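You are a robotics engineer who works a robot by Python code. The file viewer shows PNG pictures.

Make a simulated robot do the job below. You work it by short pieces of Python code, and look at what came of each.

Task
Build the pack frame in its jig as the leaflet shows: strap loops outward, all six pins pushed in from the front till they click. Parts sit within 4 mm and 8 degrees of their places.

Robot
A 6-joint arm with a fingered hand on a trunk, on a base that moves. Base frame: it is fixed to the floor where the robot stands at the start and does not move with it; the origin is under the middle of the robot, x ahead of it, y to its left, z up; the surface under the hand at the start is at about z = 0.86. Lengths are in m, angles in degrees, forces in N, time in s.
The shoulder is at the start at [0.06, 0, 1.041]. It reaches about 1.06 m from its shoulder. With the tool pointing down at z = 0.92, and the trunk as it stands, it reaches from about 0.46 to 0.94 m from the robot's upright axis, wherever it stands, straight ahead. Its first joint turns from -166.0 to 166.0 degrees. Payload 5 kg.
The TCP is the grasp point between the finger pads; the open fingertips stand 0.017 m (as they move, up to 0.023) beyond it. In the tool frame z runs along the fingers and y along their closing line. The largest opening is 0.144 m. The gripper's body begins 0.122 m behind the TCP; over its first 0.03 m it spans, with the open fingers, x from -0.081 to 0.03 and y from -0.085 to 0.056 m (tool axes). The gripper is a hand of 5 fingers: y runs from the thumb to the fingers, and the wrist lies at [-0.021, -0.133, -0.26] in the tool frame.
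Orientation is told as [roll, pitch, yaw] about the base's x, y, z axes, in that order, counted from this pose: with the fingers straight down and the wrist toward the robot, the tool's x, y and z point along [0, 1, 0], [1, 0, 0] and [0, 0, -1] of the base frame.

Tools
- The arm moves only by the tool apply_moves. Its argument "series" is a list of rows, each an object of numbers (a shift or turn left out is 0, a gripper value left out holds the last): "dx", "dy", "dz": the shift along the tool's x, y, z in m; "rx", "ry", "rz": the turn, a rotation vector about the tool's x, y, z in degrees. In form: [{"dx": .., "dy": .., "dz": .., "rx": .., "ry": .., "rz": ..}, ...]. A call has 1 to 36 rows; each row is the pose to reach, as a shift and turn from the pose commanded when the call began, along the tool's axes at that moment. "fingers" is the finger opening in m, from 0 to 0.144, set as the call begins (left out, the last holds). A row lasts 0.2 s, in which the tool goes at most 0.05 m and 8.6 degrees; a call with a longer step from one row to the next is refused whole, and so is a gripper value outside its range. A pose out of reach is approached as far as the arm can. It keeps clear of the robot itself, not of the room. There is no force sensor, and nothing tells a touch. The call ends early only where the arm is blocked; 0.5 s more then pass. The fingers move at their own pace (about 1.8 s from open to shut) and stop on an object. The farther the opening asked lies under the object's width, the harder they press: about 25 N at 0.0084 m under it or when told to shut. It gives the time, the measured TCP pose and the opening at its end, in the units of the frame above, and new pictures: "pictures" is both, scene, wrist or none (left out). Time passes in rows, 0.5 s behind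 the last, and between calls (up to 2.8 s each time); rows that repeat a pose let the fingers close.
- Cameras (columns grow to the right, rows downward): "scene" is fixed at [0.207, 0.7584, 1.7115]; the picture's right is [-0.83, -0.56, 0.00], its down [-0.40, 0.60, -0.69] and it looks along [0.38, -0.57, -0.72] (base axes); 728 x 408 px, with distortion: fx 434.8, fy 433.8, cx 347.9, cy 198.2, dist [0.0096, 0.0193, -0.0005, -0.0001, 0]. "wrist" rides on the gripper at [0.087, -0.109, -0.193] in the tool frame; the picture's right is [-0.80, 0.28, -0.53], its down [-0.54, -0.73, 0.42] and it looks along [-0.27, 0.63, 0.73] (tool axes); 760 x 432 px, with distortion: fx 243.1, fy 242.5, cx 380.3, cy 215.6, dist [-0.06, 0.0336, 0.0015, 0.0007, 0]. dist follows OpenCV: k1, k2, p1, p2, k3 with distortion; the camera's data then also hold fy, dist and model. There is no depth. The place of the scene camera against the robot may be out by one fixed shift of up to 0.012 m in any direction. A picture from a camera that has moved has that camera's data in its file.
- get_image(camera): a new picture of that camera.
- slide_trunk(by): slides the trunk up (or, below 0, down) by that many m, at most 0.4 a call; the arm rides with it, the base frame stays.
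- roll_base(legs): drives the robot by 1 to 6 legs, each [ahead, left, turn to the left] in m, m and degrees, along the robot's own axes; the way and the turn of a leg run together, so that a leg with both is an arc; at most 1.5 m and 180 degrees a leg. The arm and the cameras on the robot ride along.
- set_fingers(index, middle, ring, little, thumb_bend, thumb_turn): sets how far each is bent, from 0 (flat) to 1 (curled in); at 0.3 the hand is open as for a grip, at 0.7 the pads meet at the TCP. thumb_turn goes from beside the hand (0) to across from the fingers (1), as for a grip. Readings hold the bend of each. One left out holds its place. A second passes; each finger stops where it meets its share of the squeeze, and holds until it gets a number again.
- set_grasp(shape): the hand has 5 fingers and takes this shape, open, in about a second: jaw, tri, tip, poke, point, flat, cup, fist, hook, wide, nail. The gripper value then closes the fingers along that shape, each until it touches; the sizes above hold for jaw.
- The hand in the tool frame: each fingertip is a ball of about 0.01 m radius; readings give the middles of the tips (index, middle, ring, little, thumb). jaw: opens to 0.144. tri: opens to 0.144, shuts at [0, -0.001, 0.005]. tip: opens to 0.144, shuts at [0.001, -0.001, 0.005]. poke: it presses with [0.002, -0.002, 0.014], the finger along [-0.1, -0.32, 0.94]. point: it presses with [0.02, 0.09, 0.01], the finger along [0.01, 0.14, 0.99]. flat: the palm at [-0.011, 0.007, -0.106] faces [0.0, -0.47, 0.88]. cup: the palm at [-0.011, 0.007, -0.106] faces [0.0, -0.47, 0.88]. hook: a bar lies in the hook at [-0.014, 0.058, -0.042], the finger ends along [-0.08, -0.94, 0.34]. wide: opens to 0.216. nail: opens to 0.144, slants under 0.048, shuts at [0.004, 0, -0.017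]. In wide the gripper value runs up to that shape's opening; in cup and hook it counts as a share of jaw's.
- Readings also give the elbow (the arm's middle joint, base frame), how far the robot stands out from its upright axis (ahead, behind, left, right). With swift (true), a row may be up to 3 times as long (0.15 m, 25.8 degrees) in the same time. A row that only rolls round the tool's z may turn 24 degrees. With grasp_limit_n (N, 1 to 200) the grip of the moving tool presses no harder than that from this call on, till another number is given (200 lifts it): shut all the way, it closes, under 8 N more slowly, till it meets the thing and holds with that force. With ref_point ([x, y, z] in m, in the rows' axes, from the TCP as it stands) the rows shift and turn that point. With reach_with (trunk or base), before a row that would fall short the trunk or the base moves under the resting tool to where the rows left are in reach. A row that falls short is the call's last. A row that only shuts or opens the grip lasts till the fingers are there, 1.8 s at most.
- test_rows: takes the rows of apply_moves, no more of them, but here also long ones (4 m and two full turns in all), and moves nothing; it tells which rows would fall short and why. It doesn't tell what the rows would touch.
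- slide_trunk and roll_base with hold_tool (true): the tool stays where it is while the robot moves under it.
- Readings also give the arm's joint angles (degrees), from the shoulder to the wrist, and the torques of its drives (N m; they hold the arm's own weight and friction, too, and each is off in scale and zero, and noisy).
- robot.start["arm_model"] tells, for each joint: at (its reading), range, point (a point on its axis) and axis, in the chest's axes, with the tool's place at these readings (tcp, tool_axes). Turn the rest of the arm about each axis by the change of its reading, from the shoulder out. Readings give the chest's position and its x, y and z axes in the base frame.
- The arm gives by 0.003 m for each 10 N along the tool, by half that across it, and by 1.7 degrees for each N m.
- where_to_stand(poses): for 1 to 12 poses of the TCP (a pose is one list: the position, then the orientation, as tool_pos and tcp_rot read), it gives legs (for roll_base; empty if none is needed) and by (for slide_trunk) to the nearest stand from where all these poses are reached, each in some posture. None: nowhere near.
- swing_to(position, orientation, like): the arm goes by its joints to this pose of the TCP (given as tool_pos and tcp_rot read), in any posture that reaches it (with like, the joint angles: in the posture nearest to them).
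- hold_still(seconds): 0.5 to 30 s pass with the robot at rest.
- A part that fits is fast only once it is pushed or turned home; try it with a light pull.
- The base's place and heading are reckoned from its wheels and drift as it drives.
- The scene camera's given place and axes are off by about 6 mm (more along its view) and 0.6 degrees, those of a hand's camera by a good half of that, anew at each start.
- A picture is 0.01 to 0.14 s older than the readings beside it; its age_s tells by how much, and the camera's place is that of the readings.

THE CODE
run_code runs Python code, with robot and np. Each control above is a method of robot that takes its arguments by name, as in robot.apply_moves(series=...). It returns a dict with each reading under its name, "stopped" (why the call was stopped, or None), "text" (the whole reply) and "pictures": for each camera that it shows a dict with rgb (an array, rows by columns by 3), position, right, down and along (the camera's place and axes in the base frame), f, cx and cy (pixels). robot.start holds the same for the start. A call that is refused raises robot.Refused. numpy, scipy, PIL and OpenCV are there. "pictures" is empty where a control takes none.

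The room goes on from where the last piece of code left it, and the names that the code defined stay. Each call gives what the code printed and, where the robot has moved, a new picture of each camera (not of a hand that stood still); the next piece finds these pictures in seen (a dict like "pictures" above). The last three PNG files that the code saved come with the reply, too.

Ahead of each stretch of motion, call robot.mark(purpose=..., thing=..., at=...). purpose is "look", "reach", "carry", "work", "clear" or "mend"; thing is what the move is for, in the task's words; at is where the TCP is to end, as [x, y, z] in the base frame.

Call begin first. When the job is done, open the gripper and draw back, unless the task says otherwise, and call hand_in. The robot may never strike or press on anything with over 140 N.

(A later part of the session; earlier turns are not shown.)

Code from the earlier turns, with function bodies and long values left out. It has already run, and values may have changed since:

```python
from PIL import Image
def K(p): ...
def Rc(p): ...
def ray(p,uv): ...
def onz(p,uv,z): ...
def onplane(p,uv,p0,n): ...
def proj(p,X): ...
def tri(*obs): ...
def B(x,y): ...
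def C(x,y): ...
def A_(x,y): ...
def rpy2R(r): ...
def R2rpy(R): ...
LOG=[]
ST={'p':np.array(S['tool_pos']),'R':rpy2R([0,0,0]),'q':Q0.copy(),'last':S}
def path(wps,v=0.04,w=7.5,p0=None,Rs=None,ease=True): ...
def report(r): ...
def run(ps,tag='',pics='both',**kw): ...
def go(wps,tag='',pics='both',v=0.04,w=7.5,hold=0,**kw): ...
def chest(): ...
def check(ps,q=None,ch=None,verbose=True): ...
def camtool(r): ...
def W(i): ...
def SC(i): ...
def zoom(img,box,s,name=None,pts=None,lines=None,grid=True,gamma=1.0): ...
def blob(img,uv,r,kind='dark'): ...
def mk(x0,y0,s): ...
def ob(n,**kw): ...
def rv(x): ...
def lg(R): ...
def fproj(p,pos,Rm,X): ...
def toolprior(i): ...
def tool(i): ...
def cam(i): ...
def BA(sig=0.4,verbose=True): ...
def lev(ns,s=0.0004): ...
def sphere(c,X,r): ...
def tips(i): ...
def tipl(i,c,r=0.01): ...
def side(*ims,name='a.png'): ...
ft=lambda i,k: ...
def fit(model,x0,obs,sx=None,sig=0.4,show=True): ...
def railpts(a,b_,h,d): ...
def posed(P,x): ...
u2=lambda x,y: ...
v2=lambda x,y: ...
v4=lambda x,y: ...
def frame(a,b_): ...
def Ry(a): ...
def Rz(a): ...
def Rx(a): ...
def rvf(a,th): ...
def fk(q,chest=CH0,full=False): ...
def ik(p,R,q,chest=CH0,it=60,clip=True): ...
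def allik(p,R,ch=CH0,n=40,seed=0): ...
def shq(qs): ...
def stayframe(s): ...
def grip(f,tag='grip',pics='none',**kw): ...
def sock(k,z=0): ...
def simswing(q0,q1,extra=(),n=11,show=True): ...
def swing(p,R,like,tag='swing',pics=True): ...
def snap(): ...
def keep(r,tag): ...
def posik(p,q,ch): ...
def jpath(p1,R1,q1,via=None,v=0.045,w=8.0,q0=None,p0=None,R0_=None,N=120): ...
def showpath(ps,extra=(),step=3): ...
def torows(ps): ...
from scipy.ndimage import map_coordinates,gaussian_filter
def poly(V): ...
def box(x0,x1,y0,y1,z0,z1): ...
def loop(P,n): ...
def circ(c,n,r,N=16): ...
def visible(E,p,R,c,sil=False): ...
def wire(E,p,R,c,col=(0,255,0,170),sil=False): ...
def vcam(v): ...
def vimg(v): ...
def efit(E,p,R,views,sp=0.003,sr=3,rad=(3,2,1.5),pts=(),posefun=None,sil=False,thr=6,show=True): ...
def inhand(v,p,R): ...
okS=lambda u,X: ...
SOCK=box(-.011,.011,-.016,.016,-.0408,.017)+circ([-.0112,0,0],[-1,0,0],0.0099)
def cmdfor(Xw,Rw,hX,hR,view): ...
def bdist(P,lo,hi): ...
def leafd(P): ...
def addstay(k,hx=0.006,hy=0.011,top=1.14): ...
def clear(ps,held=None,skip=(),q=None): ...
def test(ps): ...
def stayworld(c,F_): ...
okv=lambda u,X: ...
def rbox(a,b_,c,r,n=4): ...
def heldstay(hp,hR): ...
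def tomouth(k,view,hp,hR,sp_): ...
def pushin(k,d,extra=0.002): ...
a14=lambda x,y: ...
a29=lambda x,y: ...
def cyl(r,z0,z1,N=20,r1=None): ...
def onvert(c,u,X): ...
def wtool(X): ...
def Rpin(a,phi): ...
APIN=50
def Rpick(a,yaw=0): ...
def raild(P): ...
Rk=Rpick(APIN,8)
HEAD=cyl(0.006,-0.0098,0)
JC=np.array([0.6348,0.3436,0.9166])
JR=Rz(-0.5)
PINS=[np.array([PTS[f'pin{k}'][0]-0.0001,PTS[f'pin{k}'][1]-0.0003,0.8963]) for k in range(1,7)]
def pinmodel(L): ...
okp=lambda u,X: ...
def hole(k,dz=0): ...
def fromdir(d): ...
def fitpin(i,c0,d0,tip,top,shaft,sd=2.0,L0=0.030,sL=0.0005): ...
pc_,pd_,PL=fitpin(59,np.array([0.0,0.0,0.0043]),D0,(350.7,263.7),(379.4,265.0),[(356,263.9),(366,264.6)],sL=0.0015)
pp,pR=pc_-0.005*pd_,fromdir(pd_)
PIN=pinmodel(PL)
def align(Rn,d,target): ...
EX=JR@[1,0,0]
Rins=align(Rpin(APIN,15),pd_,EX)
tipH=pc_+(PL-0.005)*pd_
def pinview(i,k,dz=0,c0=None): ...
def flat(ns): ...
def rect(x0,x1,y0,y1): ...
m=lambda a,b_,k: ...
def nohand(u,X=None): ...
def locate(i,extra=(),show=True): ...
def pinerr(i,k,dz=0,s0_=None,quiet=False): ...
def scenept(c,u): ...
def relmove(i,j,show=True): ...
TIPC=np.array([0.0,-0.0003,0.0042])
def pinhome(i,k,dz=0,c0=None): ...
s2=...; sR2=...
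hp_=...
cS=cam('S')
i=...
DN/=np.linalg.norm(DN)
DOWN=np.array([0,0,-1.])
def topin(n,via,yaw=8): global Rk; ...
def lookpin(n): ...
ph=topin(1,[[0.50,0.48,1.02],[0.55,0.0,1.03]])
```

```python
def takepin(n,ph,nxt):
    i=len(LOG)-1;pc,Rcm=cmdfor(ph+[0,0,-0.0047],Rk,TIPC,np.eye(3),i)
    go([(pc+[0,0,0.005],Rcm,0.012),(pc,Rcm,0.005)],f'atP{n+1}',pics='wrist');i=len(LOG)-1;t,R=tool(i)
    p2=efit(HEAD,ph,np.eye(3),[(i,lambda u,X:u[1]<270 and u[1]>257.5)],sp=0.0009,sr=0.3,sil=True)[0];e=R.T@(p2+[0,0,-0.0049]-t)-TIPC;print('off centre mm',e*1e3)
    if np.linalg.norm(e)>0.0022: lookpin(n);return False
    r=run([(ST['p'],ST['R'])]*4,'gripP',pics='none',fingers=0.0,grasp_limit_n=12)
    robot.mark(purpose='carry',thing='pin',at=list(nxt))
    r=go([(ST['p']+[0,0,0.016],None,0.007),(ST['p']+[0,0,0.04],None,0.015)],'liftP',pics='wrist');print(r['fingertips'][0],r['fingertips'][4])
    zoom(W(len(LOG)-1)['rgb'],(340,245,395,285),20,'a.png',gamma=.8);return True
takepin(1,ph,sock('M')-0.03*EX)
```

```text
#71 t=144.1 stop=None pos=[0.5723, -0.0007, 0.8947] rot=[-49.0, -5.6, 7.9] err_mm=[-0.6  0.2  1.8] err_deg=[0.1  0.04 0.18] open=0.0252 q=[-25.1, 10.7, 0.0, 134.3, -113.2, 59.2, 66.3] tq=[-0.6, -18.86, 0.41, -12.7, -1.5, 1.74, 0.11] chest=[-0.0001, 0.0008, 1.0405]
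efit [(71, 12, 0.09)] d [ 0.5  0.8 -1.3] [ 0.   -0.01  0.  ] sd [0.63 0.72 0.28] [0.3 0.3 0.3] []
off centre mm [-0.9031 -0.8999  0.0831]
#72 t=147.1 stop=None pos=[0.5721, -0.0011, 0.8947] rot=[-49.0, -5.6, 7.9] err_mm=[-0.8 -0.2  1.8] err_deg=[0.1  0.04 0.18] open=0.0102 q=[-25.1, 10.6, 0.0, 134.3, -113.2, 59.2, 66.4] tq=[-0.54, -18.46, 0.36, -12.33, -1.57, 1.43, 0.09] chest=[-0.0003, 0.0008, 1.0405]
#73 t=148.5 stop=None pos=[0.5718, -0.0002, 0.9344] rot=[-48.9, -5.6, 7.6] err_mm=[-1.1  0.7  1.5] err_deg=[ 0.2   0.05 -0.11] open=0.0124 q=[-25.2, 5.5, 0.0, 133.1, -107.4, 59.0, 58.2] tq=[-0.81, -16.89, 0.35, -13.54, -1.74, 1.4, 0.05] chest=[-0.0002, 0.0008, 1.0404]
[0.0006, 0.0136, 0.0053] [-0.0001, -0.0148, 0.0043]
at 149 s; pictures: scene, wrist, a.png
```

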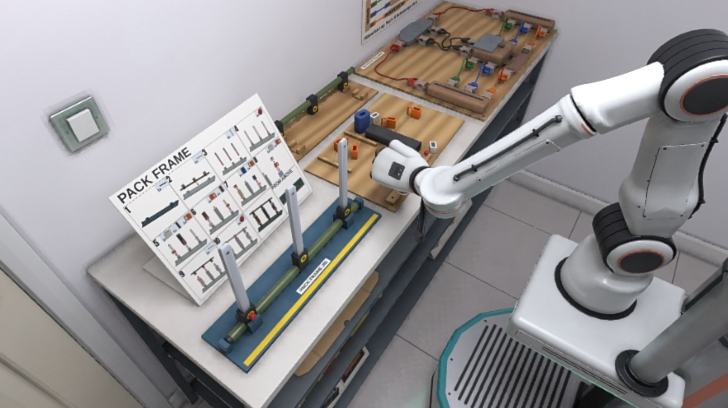

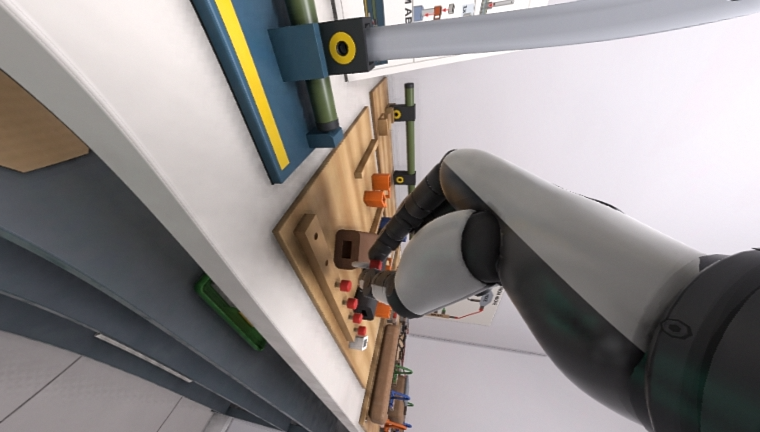

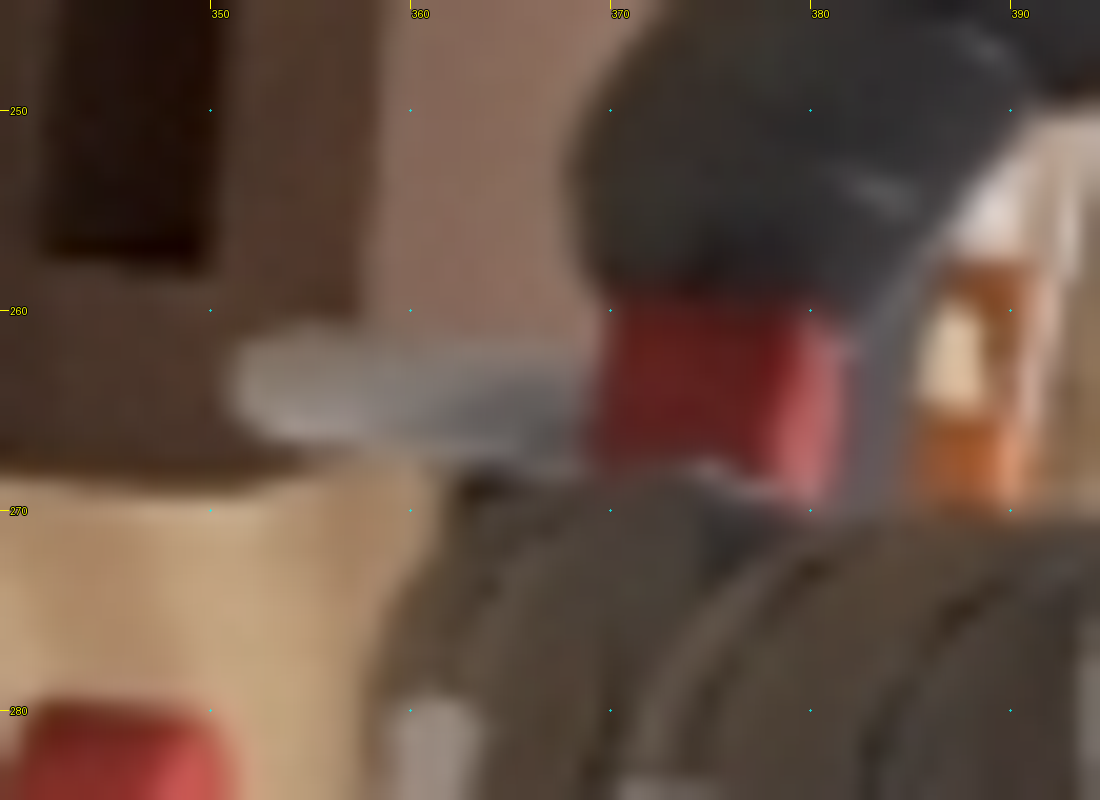

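```python
def setpin(i,tip,top,shaft):
    global pc_,pd_,pp,pR,tipH
    pc_,pd_,L=fitpin(i,np.array([0.0,0.0,0.0043]),DN,tip,top,shaft,L0=PL,sL=0.0002);pp,pR=pc_-0.005*pd_,fromdir(pd_);tipH=pc_+(PL-0.005)*pd_
def tohole(k,phi,via,dz=0,c0=None,gap=0.007,off=np.array([0.001,0.0005,-0.001])):
    global Rins
    Rins=align(Rpin(APIN,phi),pd_,EX);h=hole(k,dz) if c0 is None else c0-0.011*EX
    end=h-gap*EX-Rins@tipH+off;pre=end-0.02*EX
    q1=[q for q in allik(pre,Rins,chest()) if q[5]>0][0]
    ps,qq=jpath(pre,Rins,q1,via=via,w=8.0);ps+=[(pre+EX*d,Rins) for d in(0.009,0.016,0.02)];clear(ps,[[*tipH,0.004]])
    if not test(ps): return False
    run(ps,'prePin'+k,pics='both');return True
setpin(73,(351.2,263.8),(379.9,265.3),[(356,263.9),(366,264.8)])
if tohole('M',12,[[0.53,0.03,1.02],[0.52,0.33,0.99]]): e=pinerr(len(LOG)-1,'M')
```

```text
centre [-0.      0.0002  0.0038] dir [ 0.7407 -0.1255  0.66  ] L 0.0296 tip [ 0.0182 -0.0029  0.02  ] res [-0.1 -0.4 -0.1  0.9  0.3 -0.2 -0.   0.5 -0.5  0.4 -0.5 -0.6 -0.1]
rows 22 ikerr 0.0 qend [-52.  32.   0.  91. -71.  88. 162.] maxstep 7.0 clear(d,row,sphere) {'table': (0.034, 21, 0), 'rail': (0.002, 21, 24), 'tray': (0.008, 0, 24), 'stayM': (0.007, 21, 24)}
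every row is in reach
#74 t=153.4 stop=None pos=[0.5887, 0.3439, 0.9184] rot=[40.0, 12.0, -98.0] err_mm=[-2.  -0.5 -0.1] err_deg=[ 0.01  0.16 -0.1 ] open=0.0118 q=[-51.9, 31.5, 0.0, 91.8, -70.2, 87.7, 161.5] tq=[-0.68, -26.86, 0.61, -14.31, -2.19, 0.14, -0.16] chest=[0.0014, 0.0018, 1.0418]
socket [0.6342 0.3433 0.9165] tip-hole mm [-7.1 -0.5 -1.6] dir [ 1.     -0.0027 -0.0046]
at 153 s; pictures: scene, wrist, a.png
```

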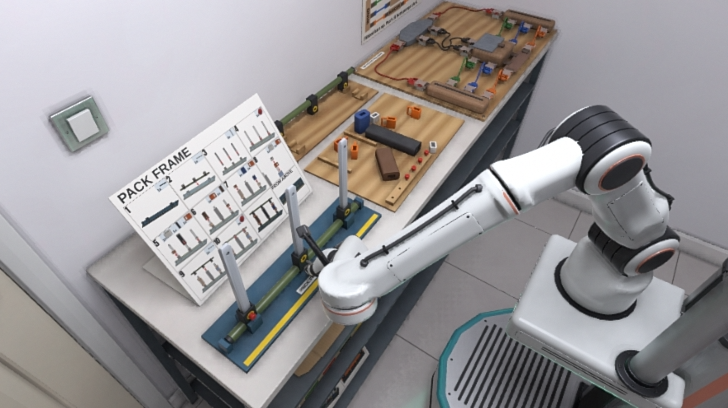

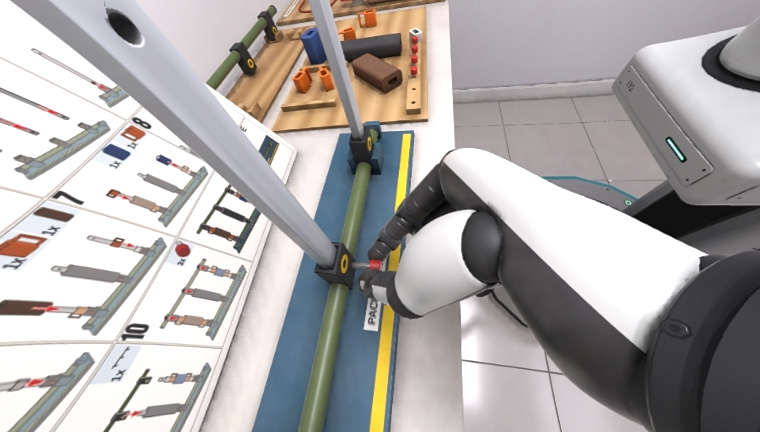

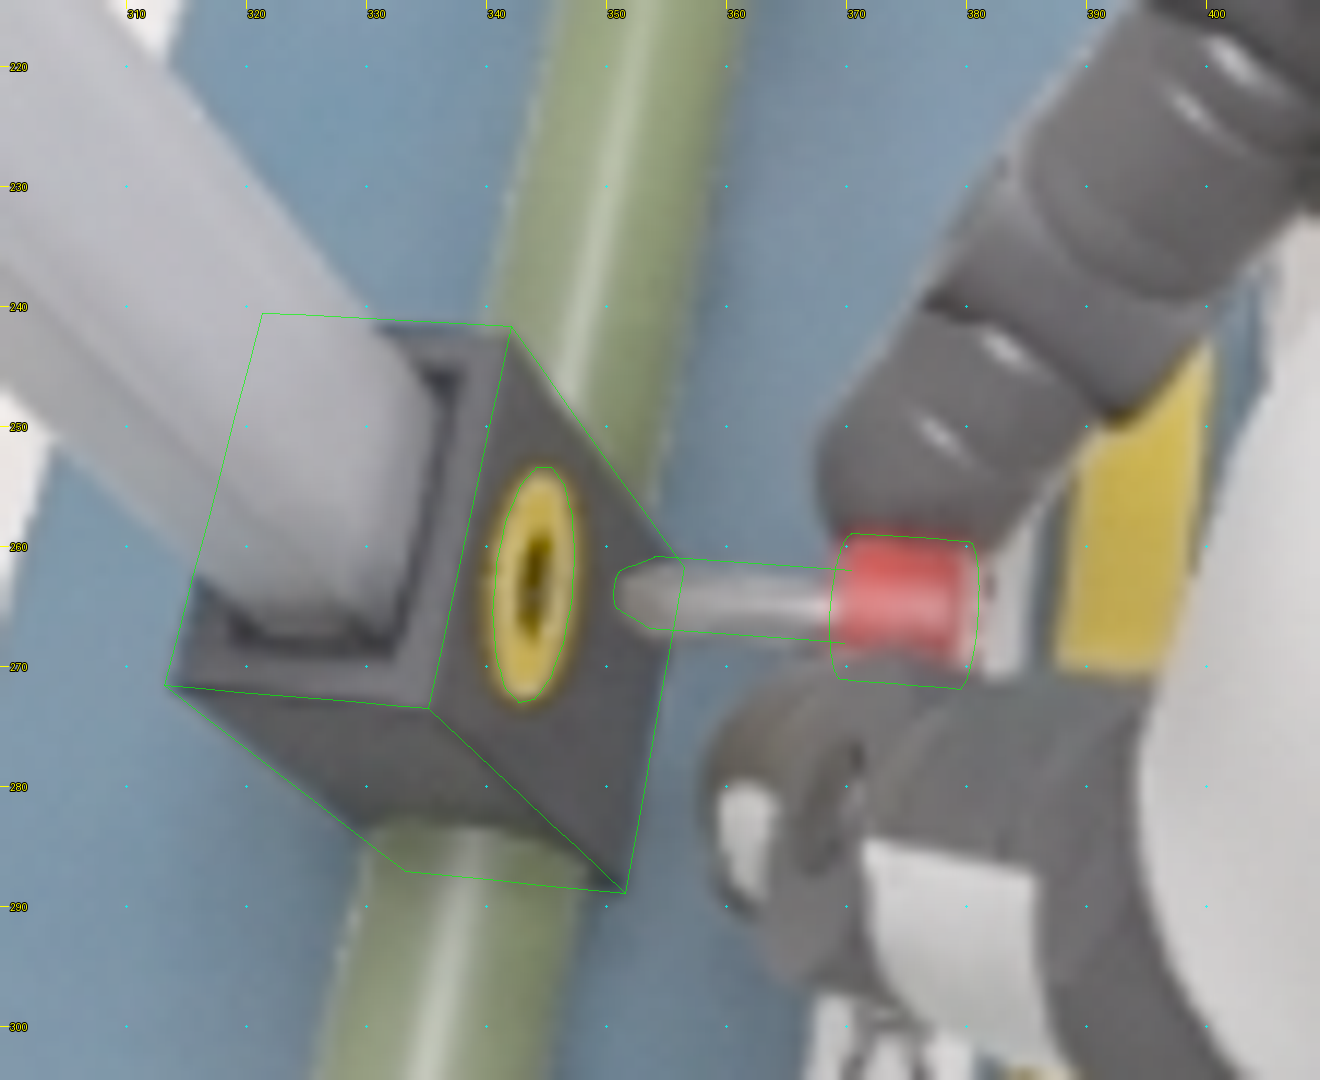

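```python
import inspect
for i in range(58,len(LOG)):
    r=LOG[i]['r'];print(i,LOG[i].get('tag'),np.round(LOG[i]['cmd'][0],4),r['tool_pos'],r['opening'],r['joint torques'],list(r['pictures']))
print(tipH,pd_,e,np.round(ST['p'],4))
Image.fromarray(W(74)['rgb']).resize((1520,864)).save('b.png')
pinview(74,'M')
```

```text
58 gripP1 [0.572  0.0391 0.8944] [0.5711, 0.0389, 0.895] 0.0119 [-0.19, -19.8, 0.45, -12.56, -1.77, 1.23, 0.09] ['wrist']
59 liftP1 [0.572  0.0391 0.9344] [0.5703, 0.0393, 0.9361] 0.0119 [-0.41, -18.7, 1.05, -13.89, -1.95, 1.02, -0.01] ['scene', 'wrist']
60 prePinL [0.5798 0.514  0.9194] [0.5786, 0.5129, 0.9192] 0.0119 [0.08, -35.38, 0.83, -14.34, -2.16, -0.41, -0.28] ['scene', 'wrist']
61 mouthPL [0.5953 0.5153 0.9197] [0.5938, 0.5147, 0.9214] 0.0119 [-0.19, -34.86, 0.32, -14.75, -2.31, -0.31, -0.35] ['wrist']
62 inPL [0.6103 0.5147 0.918 ] [0.6059, 0.5145, 0.9204] 0.0121 [3.03, -34.75, 1.02, -15.09, -3.28, -2.13, -0.28] ['wrist']
63 inPL2 [0.6133 0.5142 0.9166] [0.6058, 0.5148, 0.9193] 0.0123 [6.58, -32.78, 0.45, -14.16, -3.67, -2.7, -0.08] ['wrist']
64 unload [0.6083 0.5142 0.9166] [0.6055, 0.5143, 0.9191] 0.0123 [2.49, -32.94, 0.87, -13.97, -2.58, -0.82, -0.25] []
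65 relPL [0.6083 0.5142 0.9166] [0.6061, 0.5149, 0.919] 0.0198 [2.08, -32.89, 0.83, -13.22, -2.2, -0.29, -0.29] []
66 behindPL [0.5873 0.5144 0.9166] [0.5866, 0.5141, 0.9175] 0.0202 [-0.1, -35.66, 0.24, -14.01, -2.11, -0.44, -0.25] ['scene', 'wrist']
67 closePL [0.5873 0.5144 0.9166] [0.5861, 0.5136, 0.9175] 0.0002 [-0.22, -34.97, 1.13, -14.48, -2.23, -0.3, -0.26] []
68 pushPL [0.6111 0.514  0.9198] [0.6039, 0.5144, 0.9217] 0.0002 [6.19, -35.55, 1.05, -16.02, -4.38, -3.11, -0.12] ['wrist']
69 offPL [0.5761 0.5143 0.9198] [0.5748, 0.5134, 0.922] 0.0254 [-0.24, -34.04, 0.94, -14.39, -2.17, -0.27, -0.35] ['scene', 'wrist']
70 nearP2 [ 0.5714 -0.001   0.9224] [0.5692, -0.0022, 0.9248] 0.0252 [0.56, -18.07, 0.59, -12.61, -1.71, 1.4, 0.02] ['wrist']
71 atP2 [ 0.5729 -0.0009  0.8929] [0.5723, -0.0007, 0.8947] 0.0252 [-0.6, -18.86, 0.41, -12.7, -1.5, 1.74, 0.11] ['wrist']
72 gripP [ 0.5729 -0.0009  0.8929] [0.5721, -0.0011, 0.8947] 0.0102 [-0.54, -18.46, 0.36, -12.33, -1.57, 1.43, 0.09] []
73 liftP [ 0.5729 -0.0009  0.9329] [0.5718, -0.0002, 0.9344] 0.0124 [-0.81, -16.89, 0.35, -13.54, -1.74, 1.4, 0.05] ['wrist']
74 prePinM [0.5907 0.3444 0.9185] [0.5887, 0.3439, 0.9184] 0.0118 [-0.68, -26.86, 0.61, -14.31, -2.19, 0.14, -0.16] ['scene', 'wrist']
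[ 0.0182 -0.0029  0.02  ] [ 0.7407 -0.1255  0.66  ] [-0.0071 -0.0005 -0.0016] [0.5907 0.3444 0.9185]
at 153 s; pictures: b.png, a.png
```

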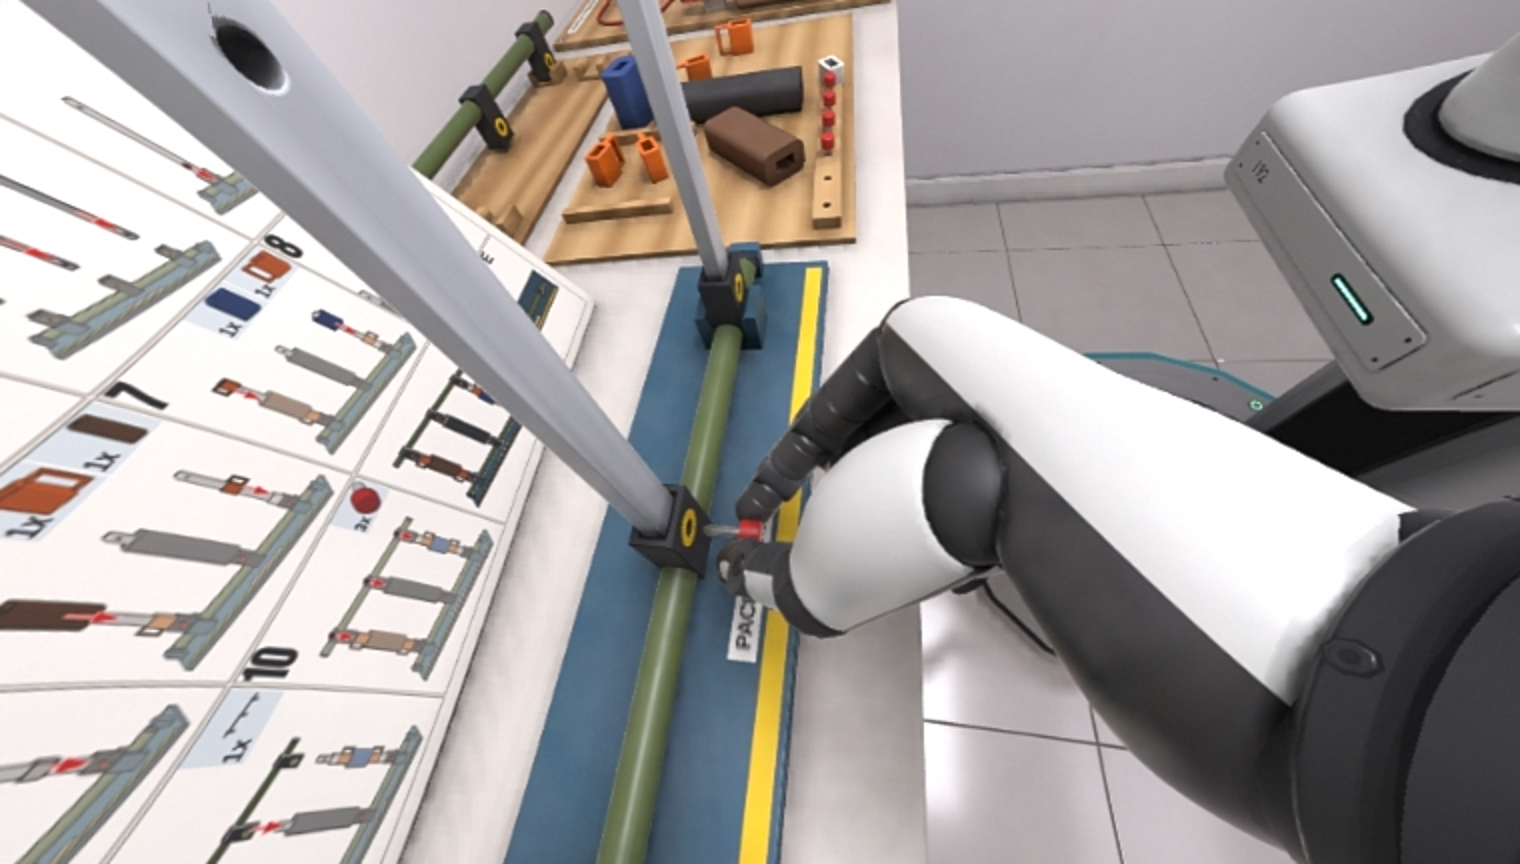

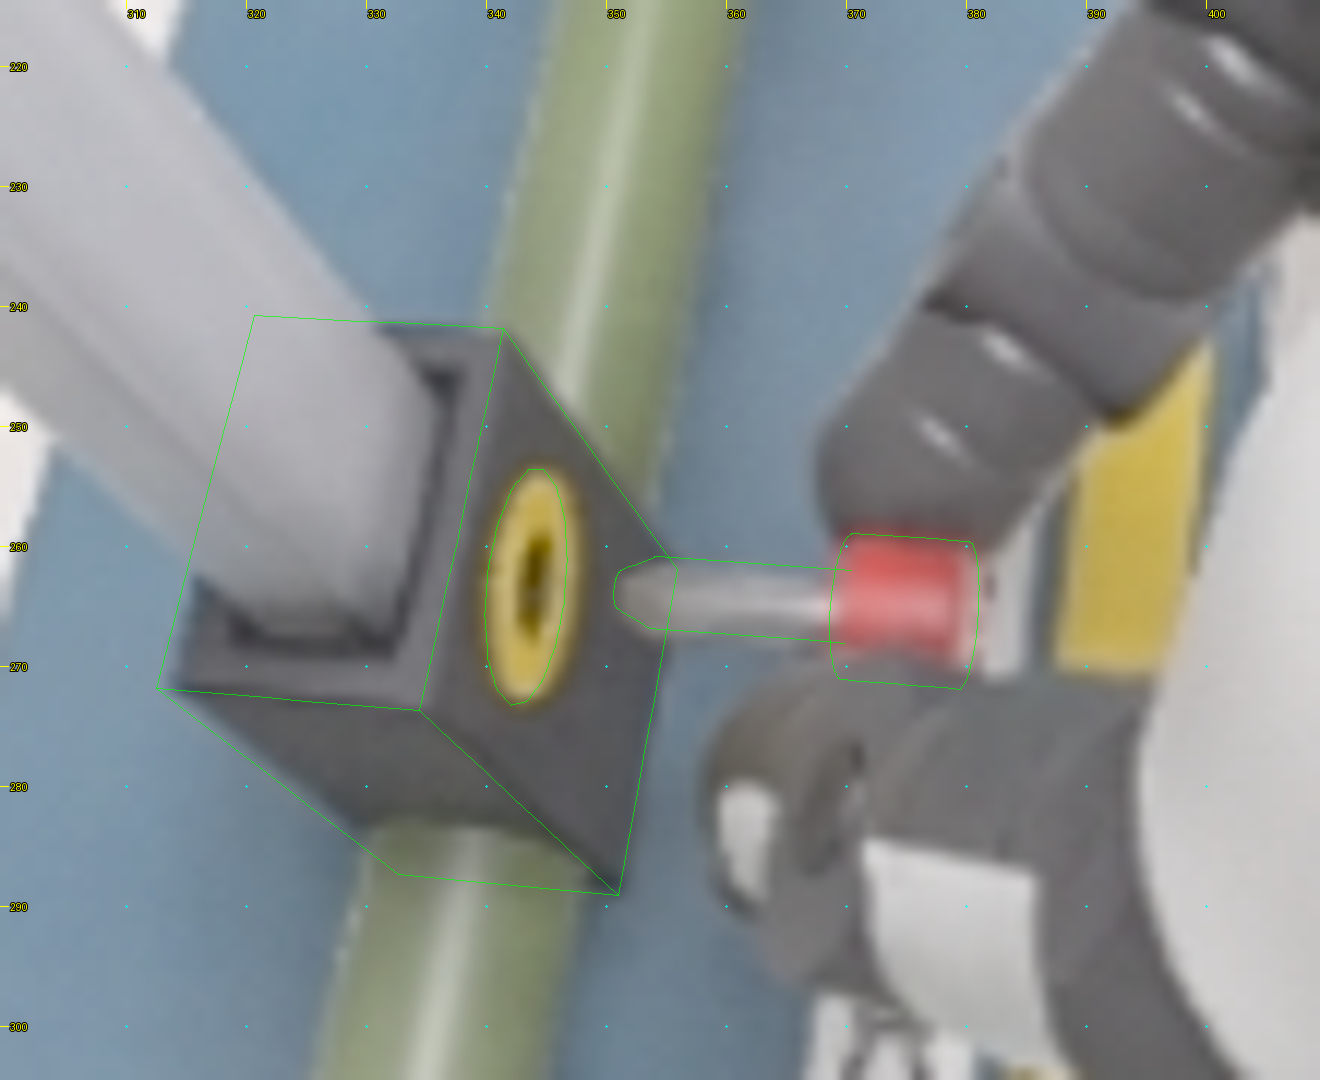

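```python
robot.mark(purpose='work',thing='middle lower pin',at=(ST['p']+0.015*EX).tolist())
p=ST['p'].copy()
r=go([(p+JR@[0.0062,0.0005,0.0011],None,0.004)],'mouthPM',pics='wrist')
e=pinerr(len(LOG)-1,'M')
```

```text
#75 t=154.4 stop=None pos=[0.5967, 0.3453, 0.9207] rot=[40.0, 12.0, -98.0] err_mm=[-0.2  0.4  1.1] err_deg=[ 0.01  0.16 -0.1 ] open=0.0118 q=[-51.4, 32.1, 0.0, 90.5, -70.4, 87.9, 160.7] tq=[-0.14, -27.76, 0.19, -13.57, -2.12, 0.17, -0.24] chest=[0.0014, 0.0019, 1.0418]
socket [0.6343 0.3433 0.9165] tip-hole mm [-0.1  0.7  0.6] dir [ 1.     -0.0024 -0.0046]
at 154 s; pictures: scene, wrist, a.png
```

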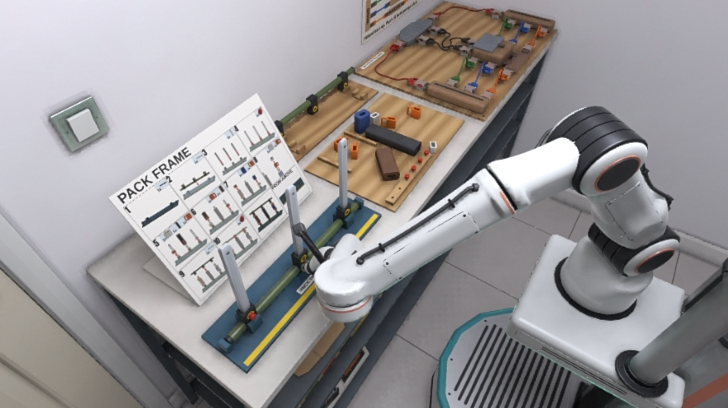

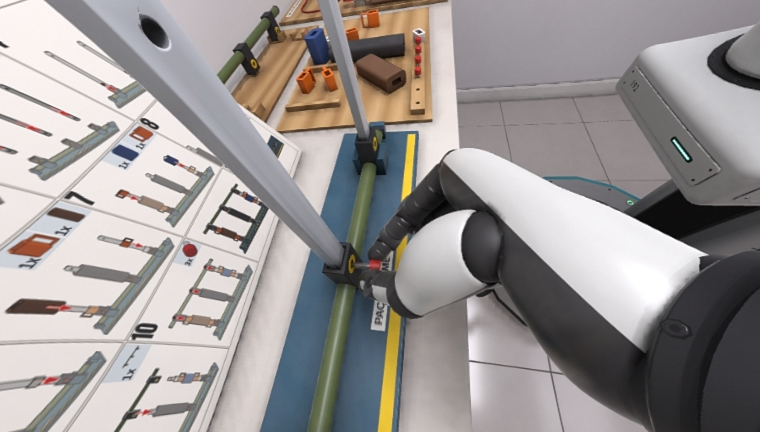

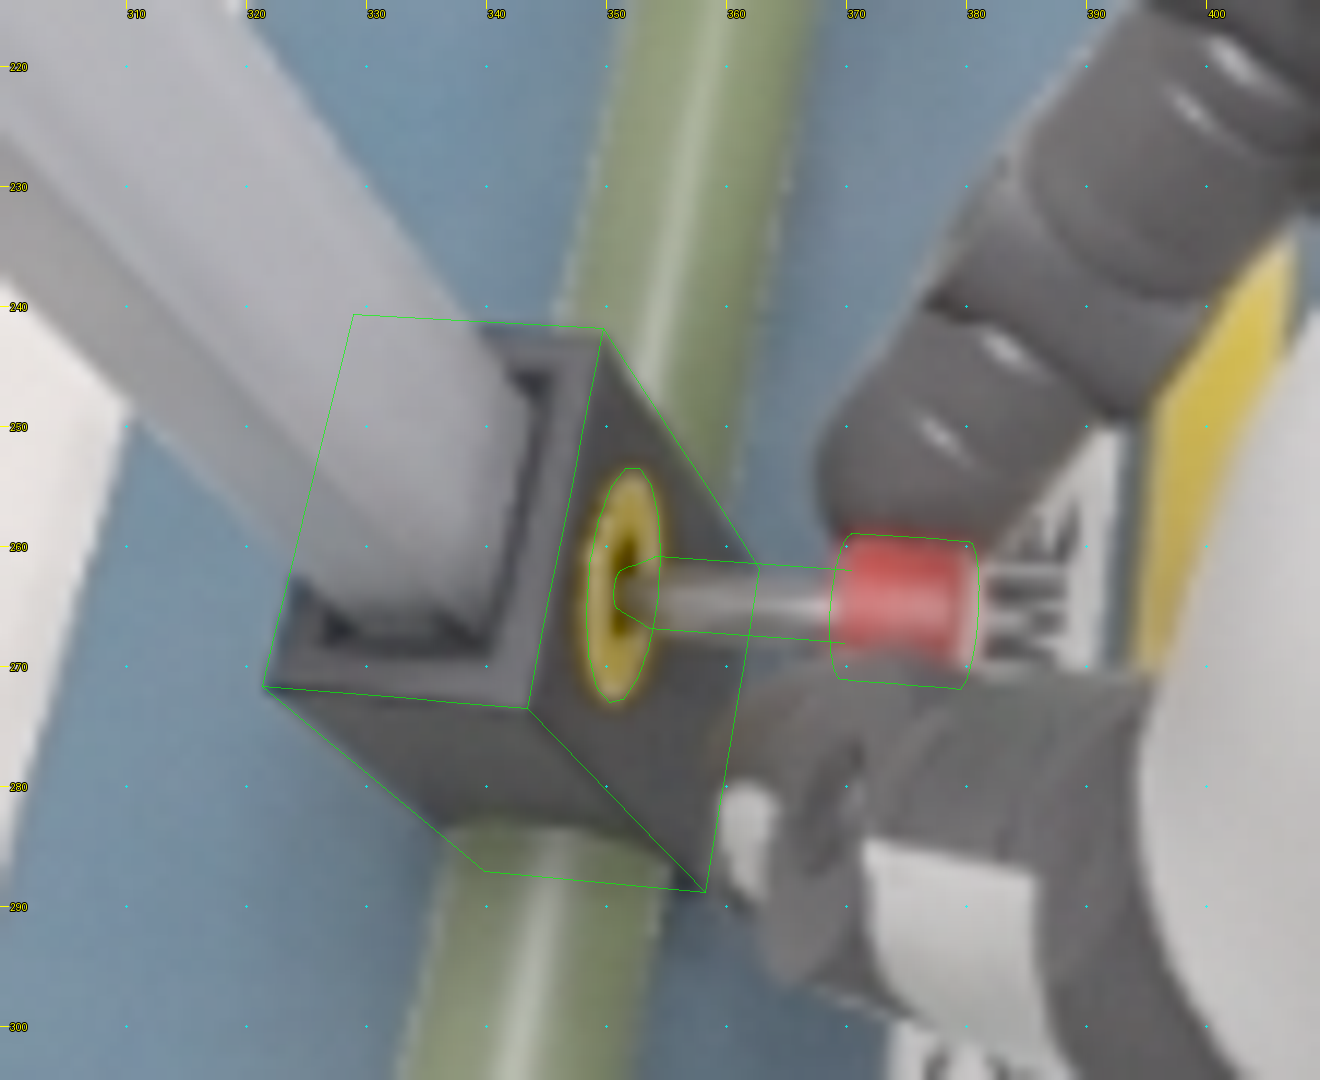

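```python
p=ST['p'].copy()
r=go([(p+JR@[0.0025,-0.0007,-0.0008],None,0.0025),(p+JR@[0.0095,-0.0007,-0.001],None,0.0035)],'inPM',pics='wrist')
e=pinerr(len(LOG)-1,'M')
```

```text
#76 t=155.9 stop=None pos=[0.6036, 0.3437, 0.9188] rot=[40.0, 12.0, -98.0] err_mm=[-2.8 -0.4  0.2] err_deg=[ 0.01  0.16 -0.1 ] open=0.0132 q=[-50.6, 32.9, 0.0, 89.5, -70.5, 87.6, 160.1] tq=[0.08, -28.83, 0.23, -13.56, -2.56, -0.12, -0.13] chest=[0.0013, 0.0019, 1.0418]
socket [0.6347 0.3432 0.9166] tip-hole mm [ 8.1 -0.8 -1.2] dir [ 1.     -0.0025 -0.0036]
at 156 s; pictures: scene, wrist, a.png
```

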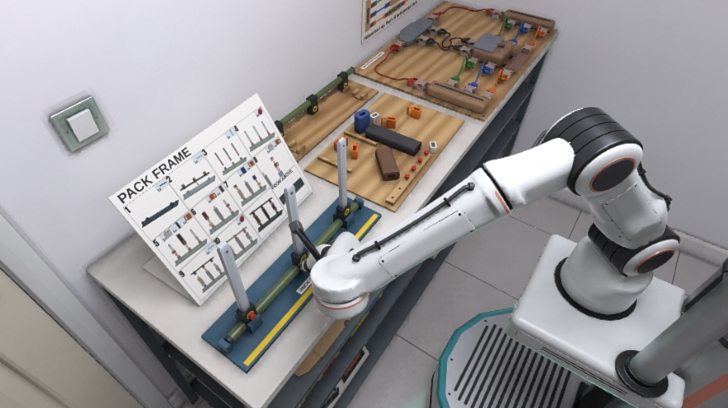

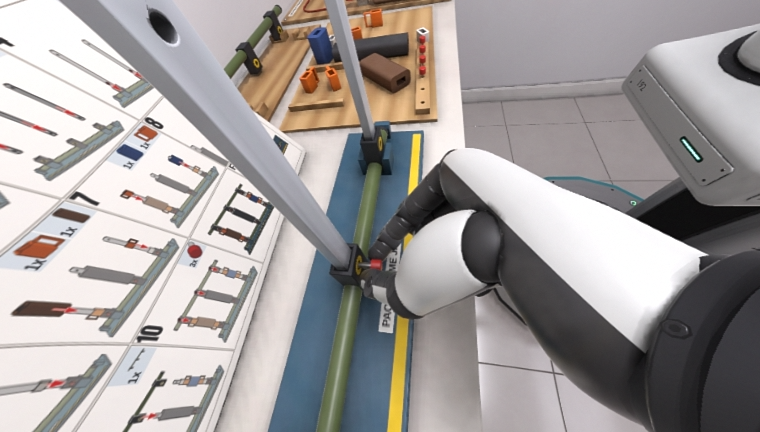

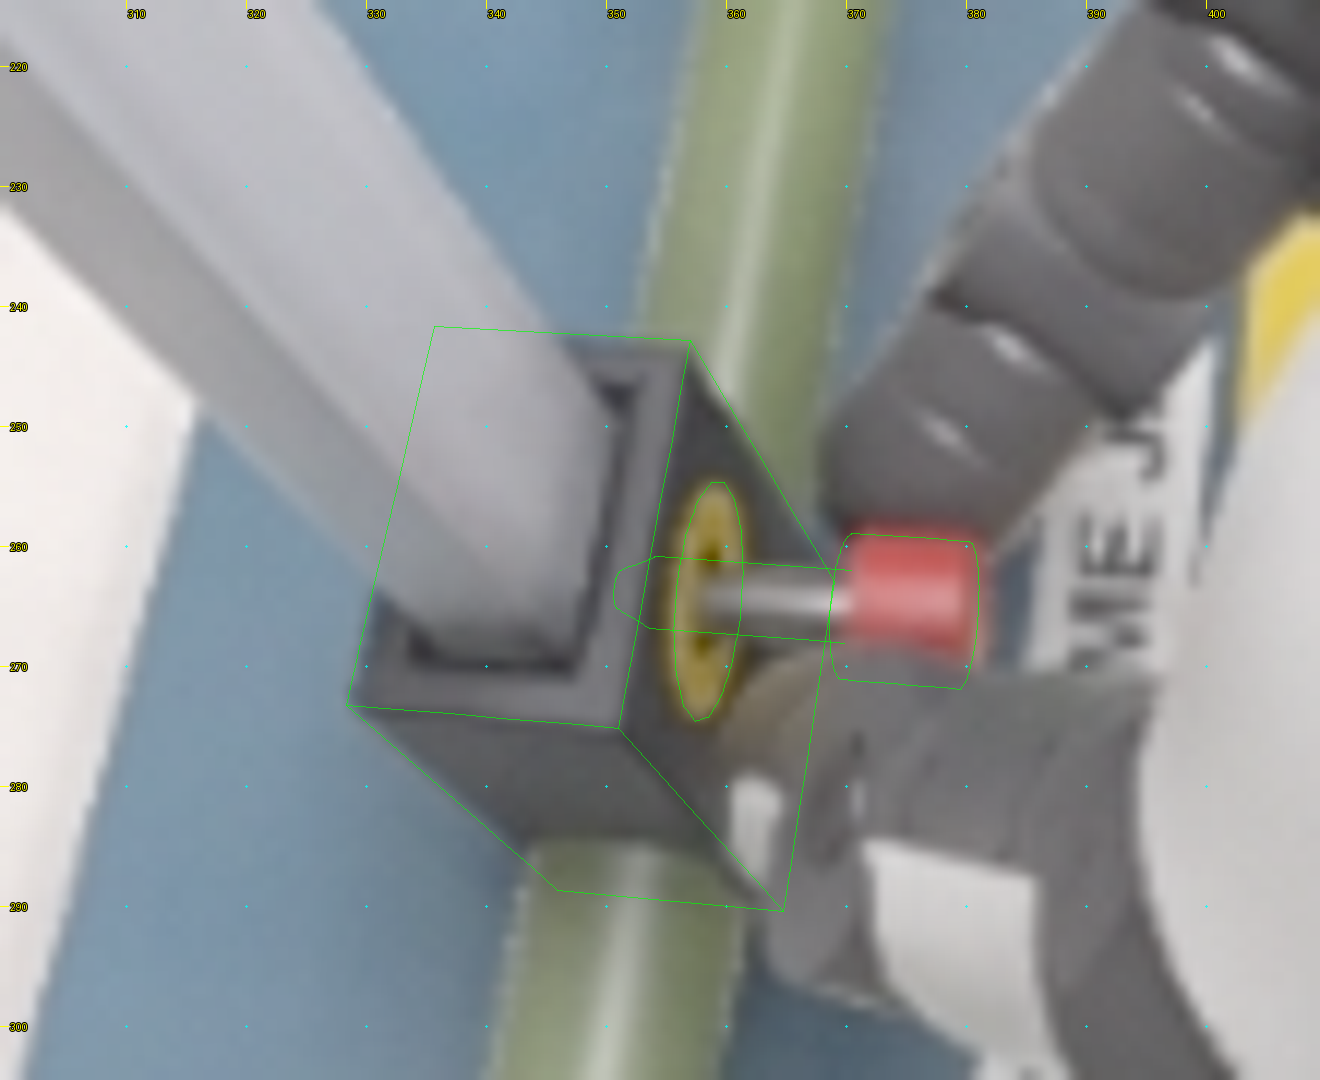

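```python
p=ST['p'].copy()
r=go([(p+JR@[0.002,0.0005,0.0008],None,0.002)],'inPM2',pics='wrist')
e=pinerr(len(LOG)-1,'M')
```

```text
#77 t=156.8 stop=None pos=[0.6085, 0.344, 0.9194] rot=[40.0, 12.0, -98.0] err_mm=[ 0.1 -0.6 -0. ] err_deg=[ 0.01  0.16 -0.1 ] open=0.0113 q=[-50.5, 33.0, 0.0, 89.1, -70.5, 87.6, 159.8] tq=[0.61, -28.1, 0.36, -14.55, -2.62, 0.03, -0.19] chest=[0.0013, 0.0019, 1.0418]
socket [0.6347 0.3433 0.9166] tip-hole mm [10.2 -0.3 -0.2] dir [ 1.     -0.0018 -0.0044]
at 157 s; pictures: scene, wrist, a.png
```

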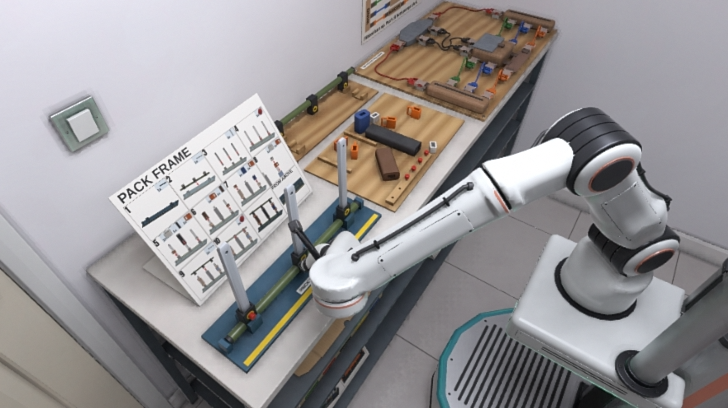

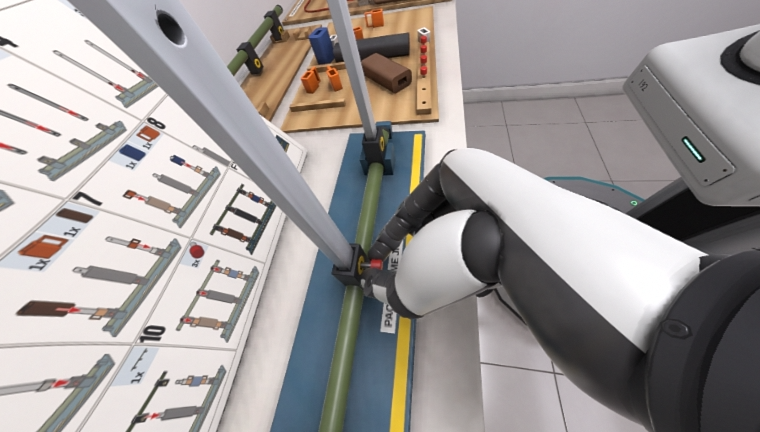

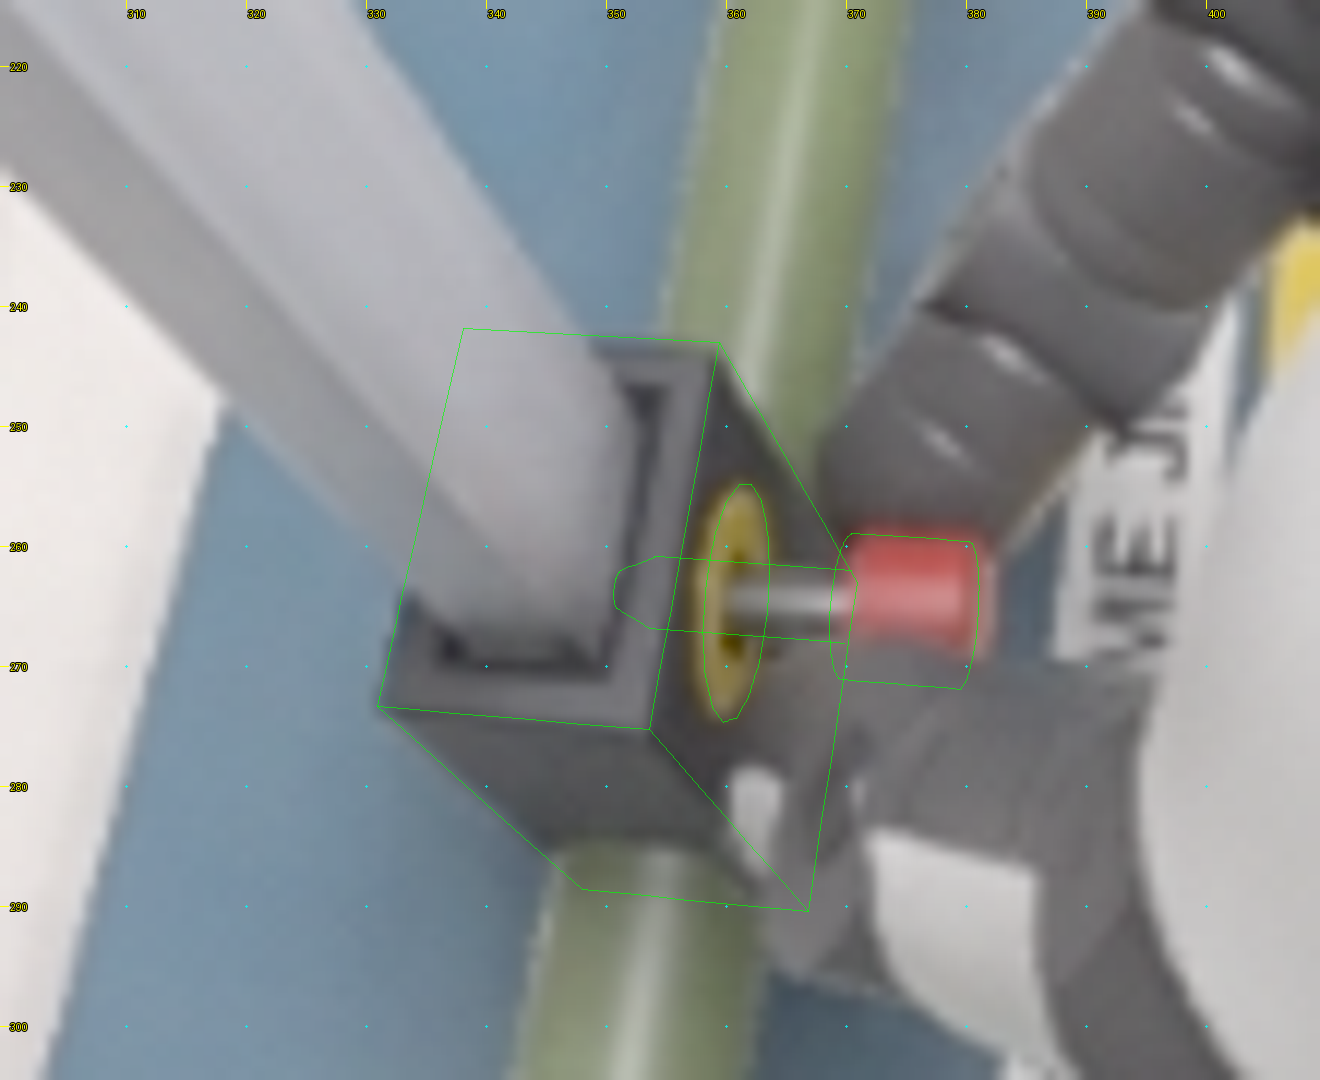

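```python
grip(0.021,'relPM')
r=go([(ST['p']-0.021*EX,None,0.008)],'behindPM',pics='wrist')
i=len(LOG)-1;pinhome(i,'M')
```

```text
#78 t=158.3 stop=None pos=[0.609, 0.3442, 0.919] rot=[40.0, 12.0, -98.0] err_mm=[ 0.6 -0.4 -0.4] err_deg=[ 0.01  0.16 -0.1 ] open=0.0199 q=[-50.5, 33.1, 0.0, 89.1, -70.5, 87.6, 159.9] tq=[0.14, -29.07, 0.61, -13.28, -2.17, 0.22, -0.24] chest=[0.0015, 0.0019, 1.0418]
   tips [0.0013, 0.0212, 0.0059] [-0.0119, -0.0053, -0.0694] [0.0006, -0.0209, 0.0039]
#79 t=159.6 stop=None pos=[0.5877, 0.3456, 0.9205] rot=[40.0, 11.9, -98.0] err_mm=[0.3 0.8 1.1] err_deg=[-0.09  0.17 -0.1 ] open=0.0199 q=[-52.2, 31.3, 0.0, 92.0, -70.3, 87.9, 161.7] tq=[0.35, -27.16, 0.66, -13.17, -2.21, 0.42, -0.29] chest=[0.0013, 0.0019, 1.0418]
tips from face mm [-34.793    0.8874  -0.3671]
at 160 s; pictures: scene, wrist, a.png
```

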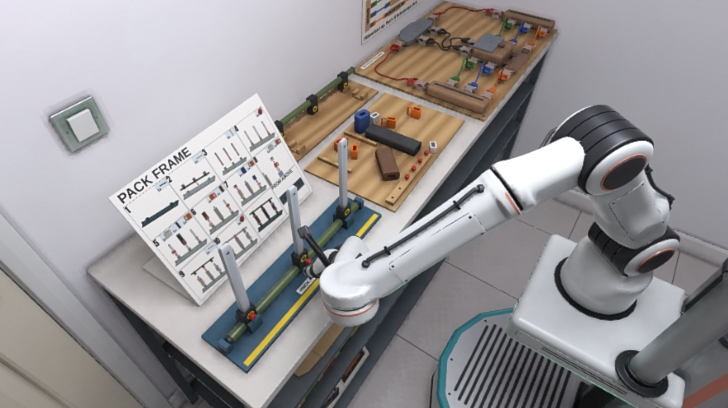

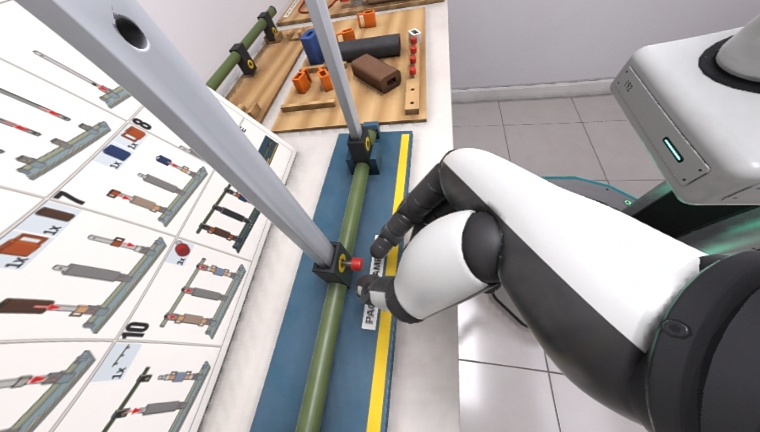

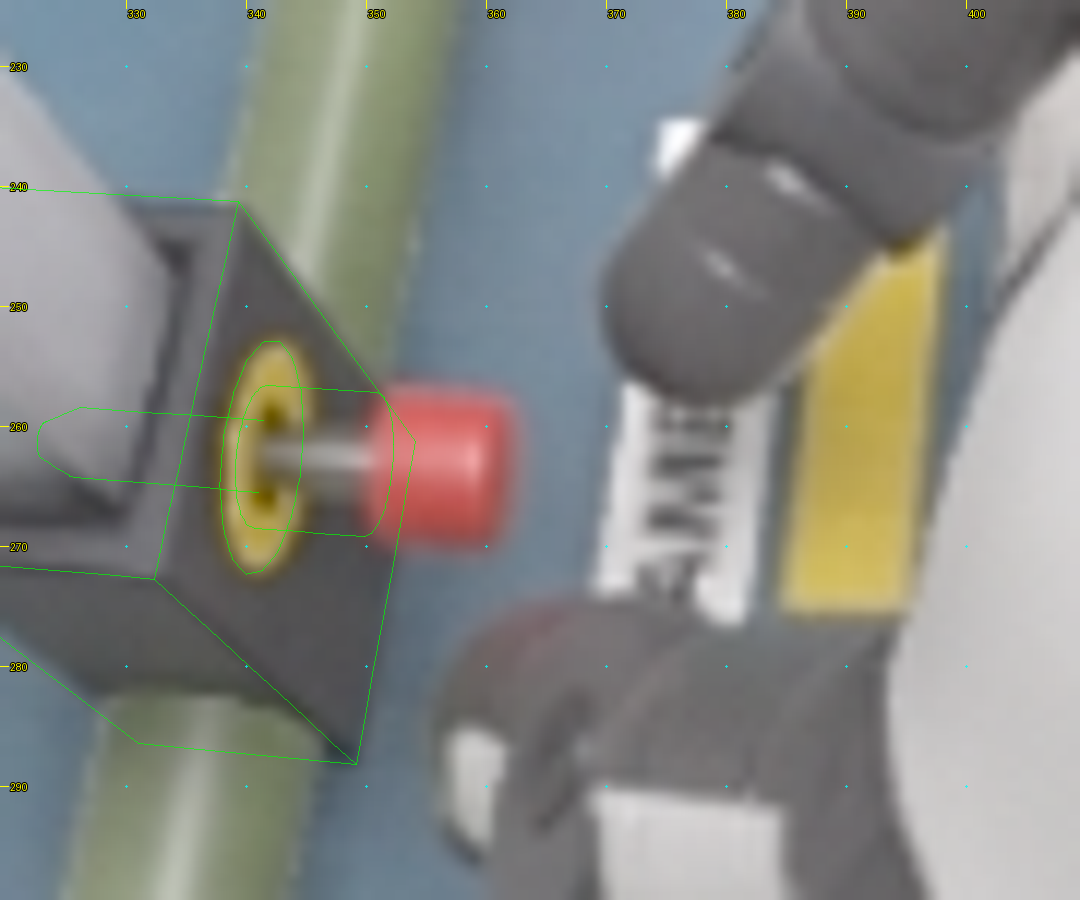

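```python
grip(0.0,'closePM',grasp_limit_n=25)
p=ST['p'].copy()
robot.mark(purpose='work',thing='middle lower pin',at=(p+0.0164*EX).tolist())
r=go([(p+JR@[0.005,-0.0005,0.0006],None,0.005),(p+JR@[0.0185,-0.0005,0.0006],None,0.005)],'pushPM',pics='wrist')
i=len(LOG)-1;pinhome(i,'M')
```

```text
#80 t=160.9 stop=None pos=[0.5881, 0.3452, 0.9205] rot=[39.9, 12.0, -97.9] err_mm=[0.7 0.4 1.1] err_deg=[0.03 0.26 0.03] open=0.0 q=[-52.1, 31.3, 0.0, 92.0, -70.3, 87.9, 161.6] tq=[-0.09, -26.51, 0.28, -13.65, -2.08, 0.39, -0.25] chest=[0.0014, 0.0019, 1.0418]
   tips [0.0023, 0.0079, 0.0065] [-0.0119, -0.0069, -0.071] [-0.0001, -0.0074, 0.0034]
#81 t=162.4 stop=None pos=[0.6014, 0.3422, 0.9209] rot=[39.7, 11.9, -98.4] err_mm=[-4.5 -1.9  0.9] err_deg=[-0.05  0.46 -0.43] open=0.0 q=[-50.8, 32.6, 0.0, 89.8, -70.5, 88.1, 160.2] tq=[0.09, -27.57, 0.51, -16.04, -3.15, -2.28, -0.33] chest=[0.0005, 0.0014, 1.0405]
tips from face mm [-20.4591  -2.3641   0.4106]
at 162 s; pictures: scene, wrist, a.png
```

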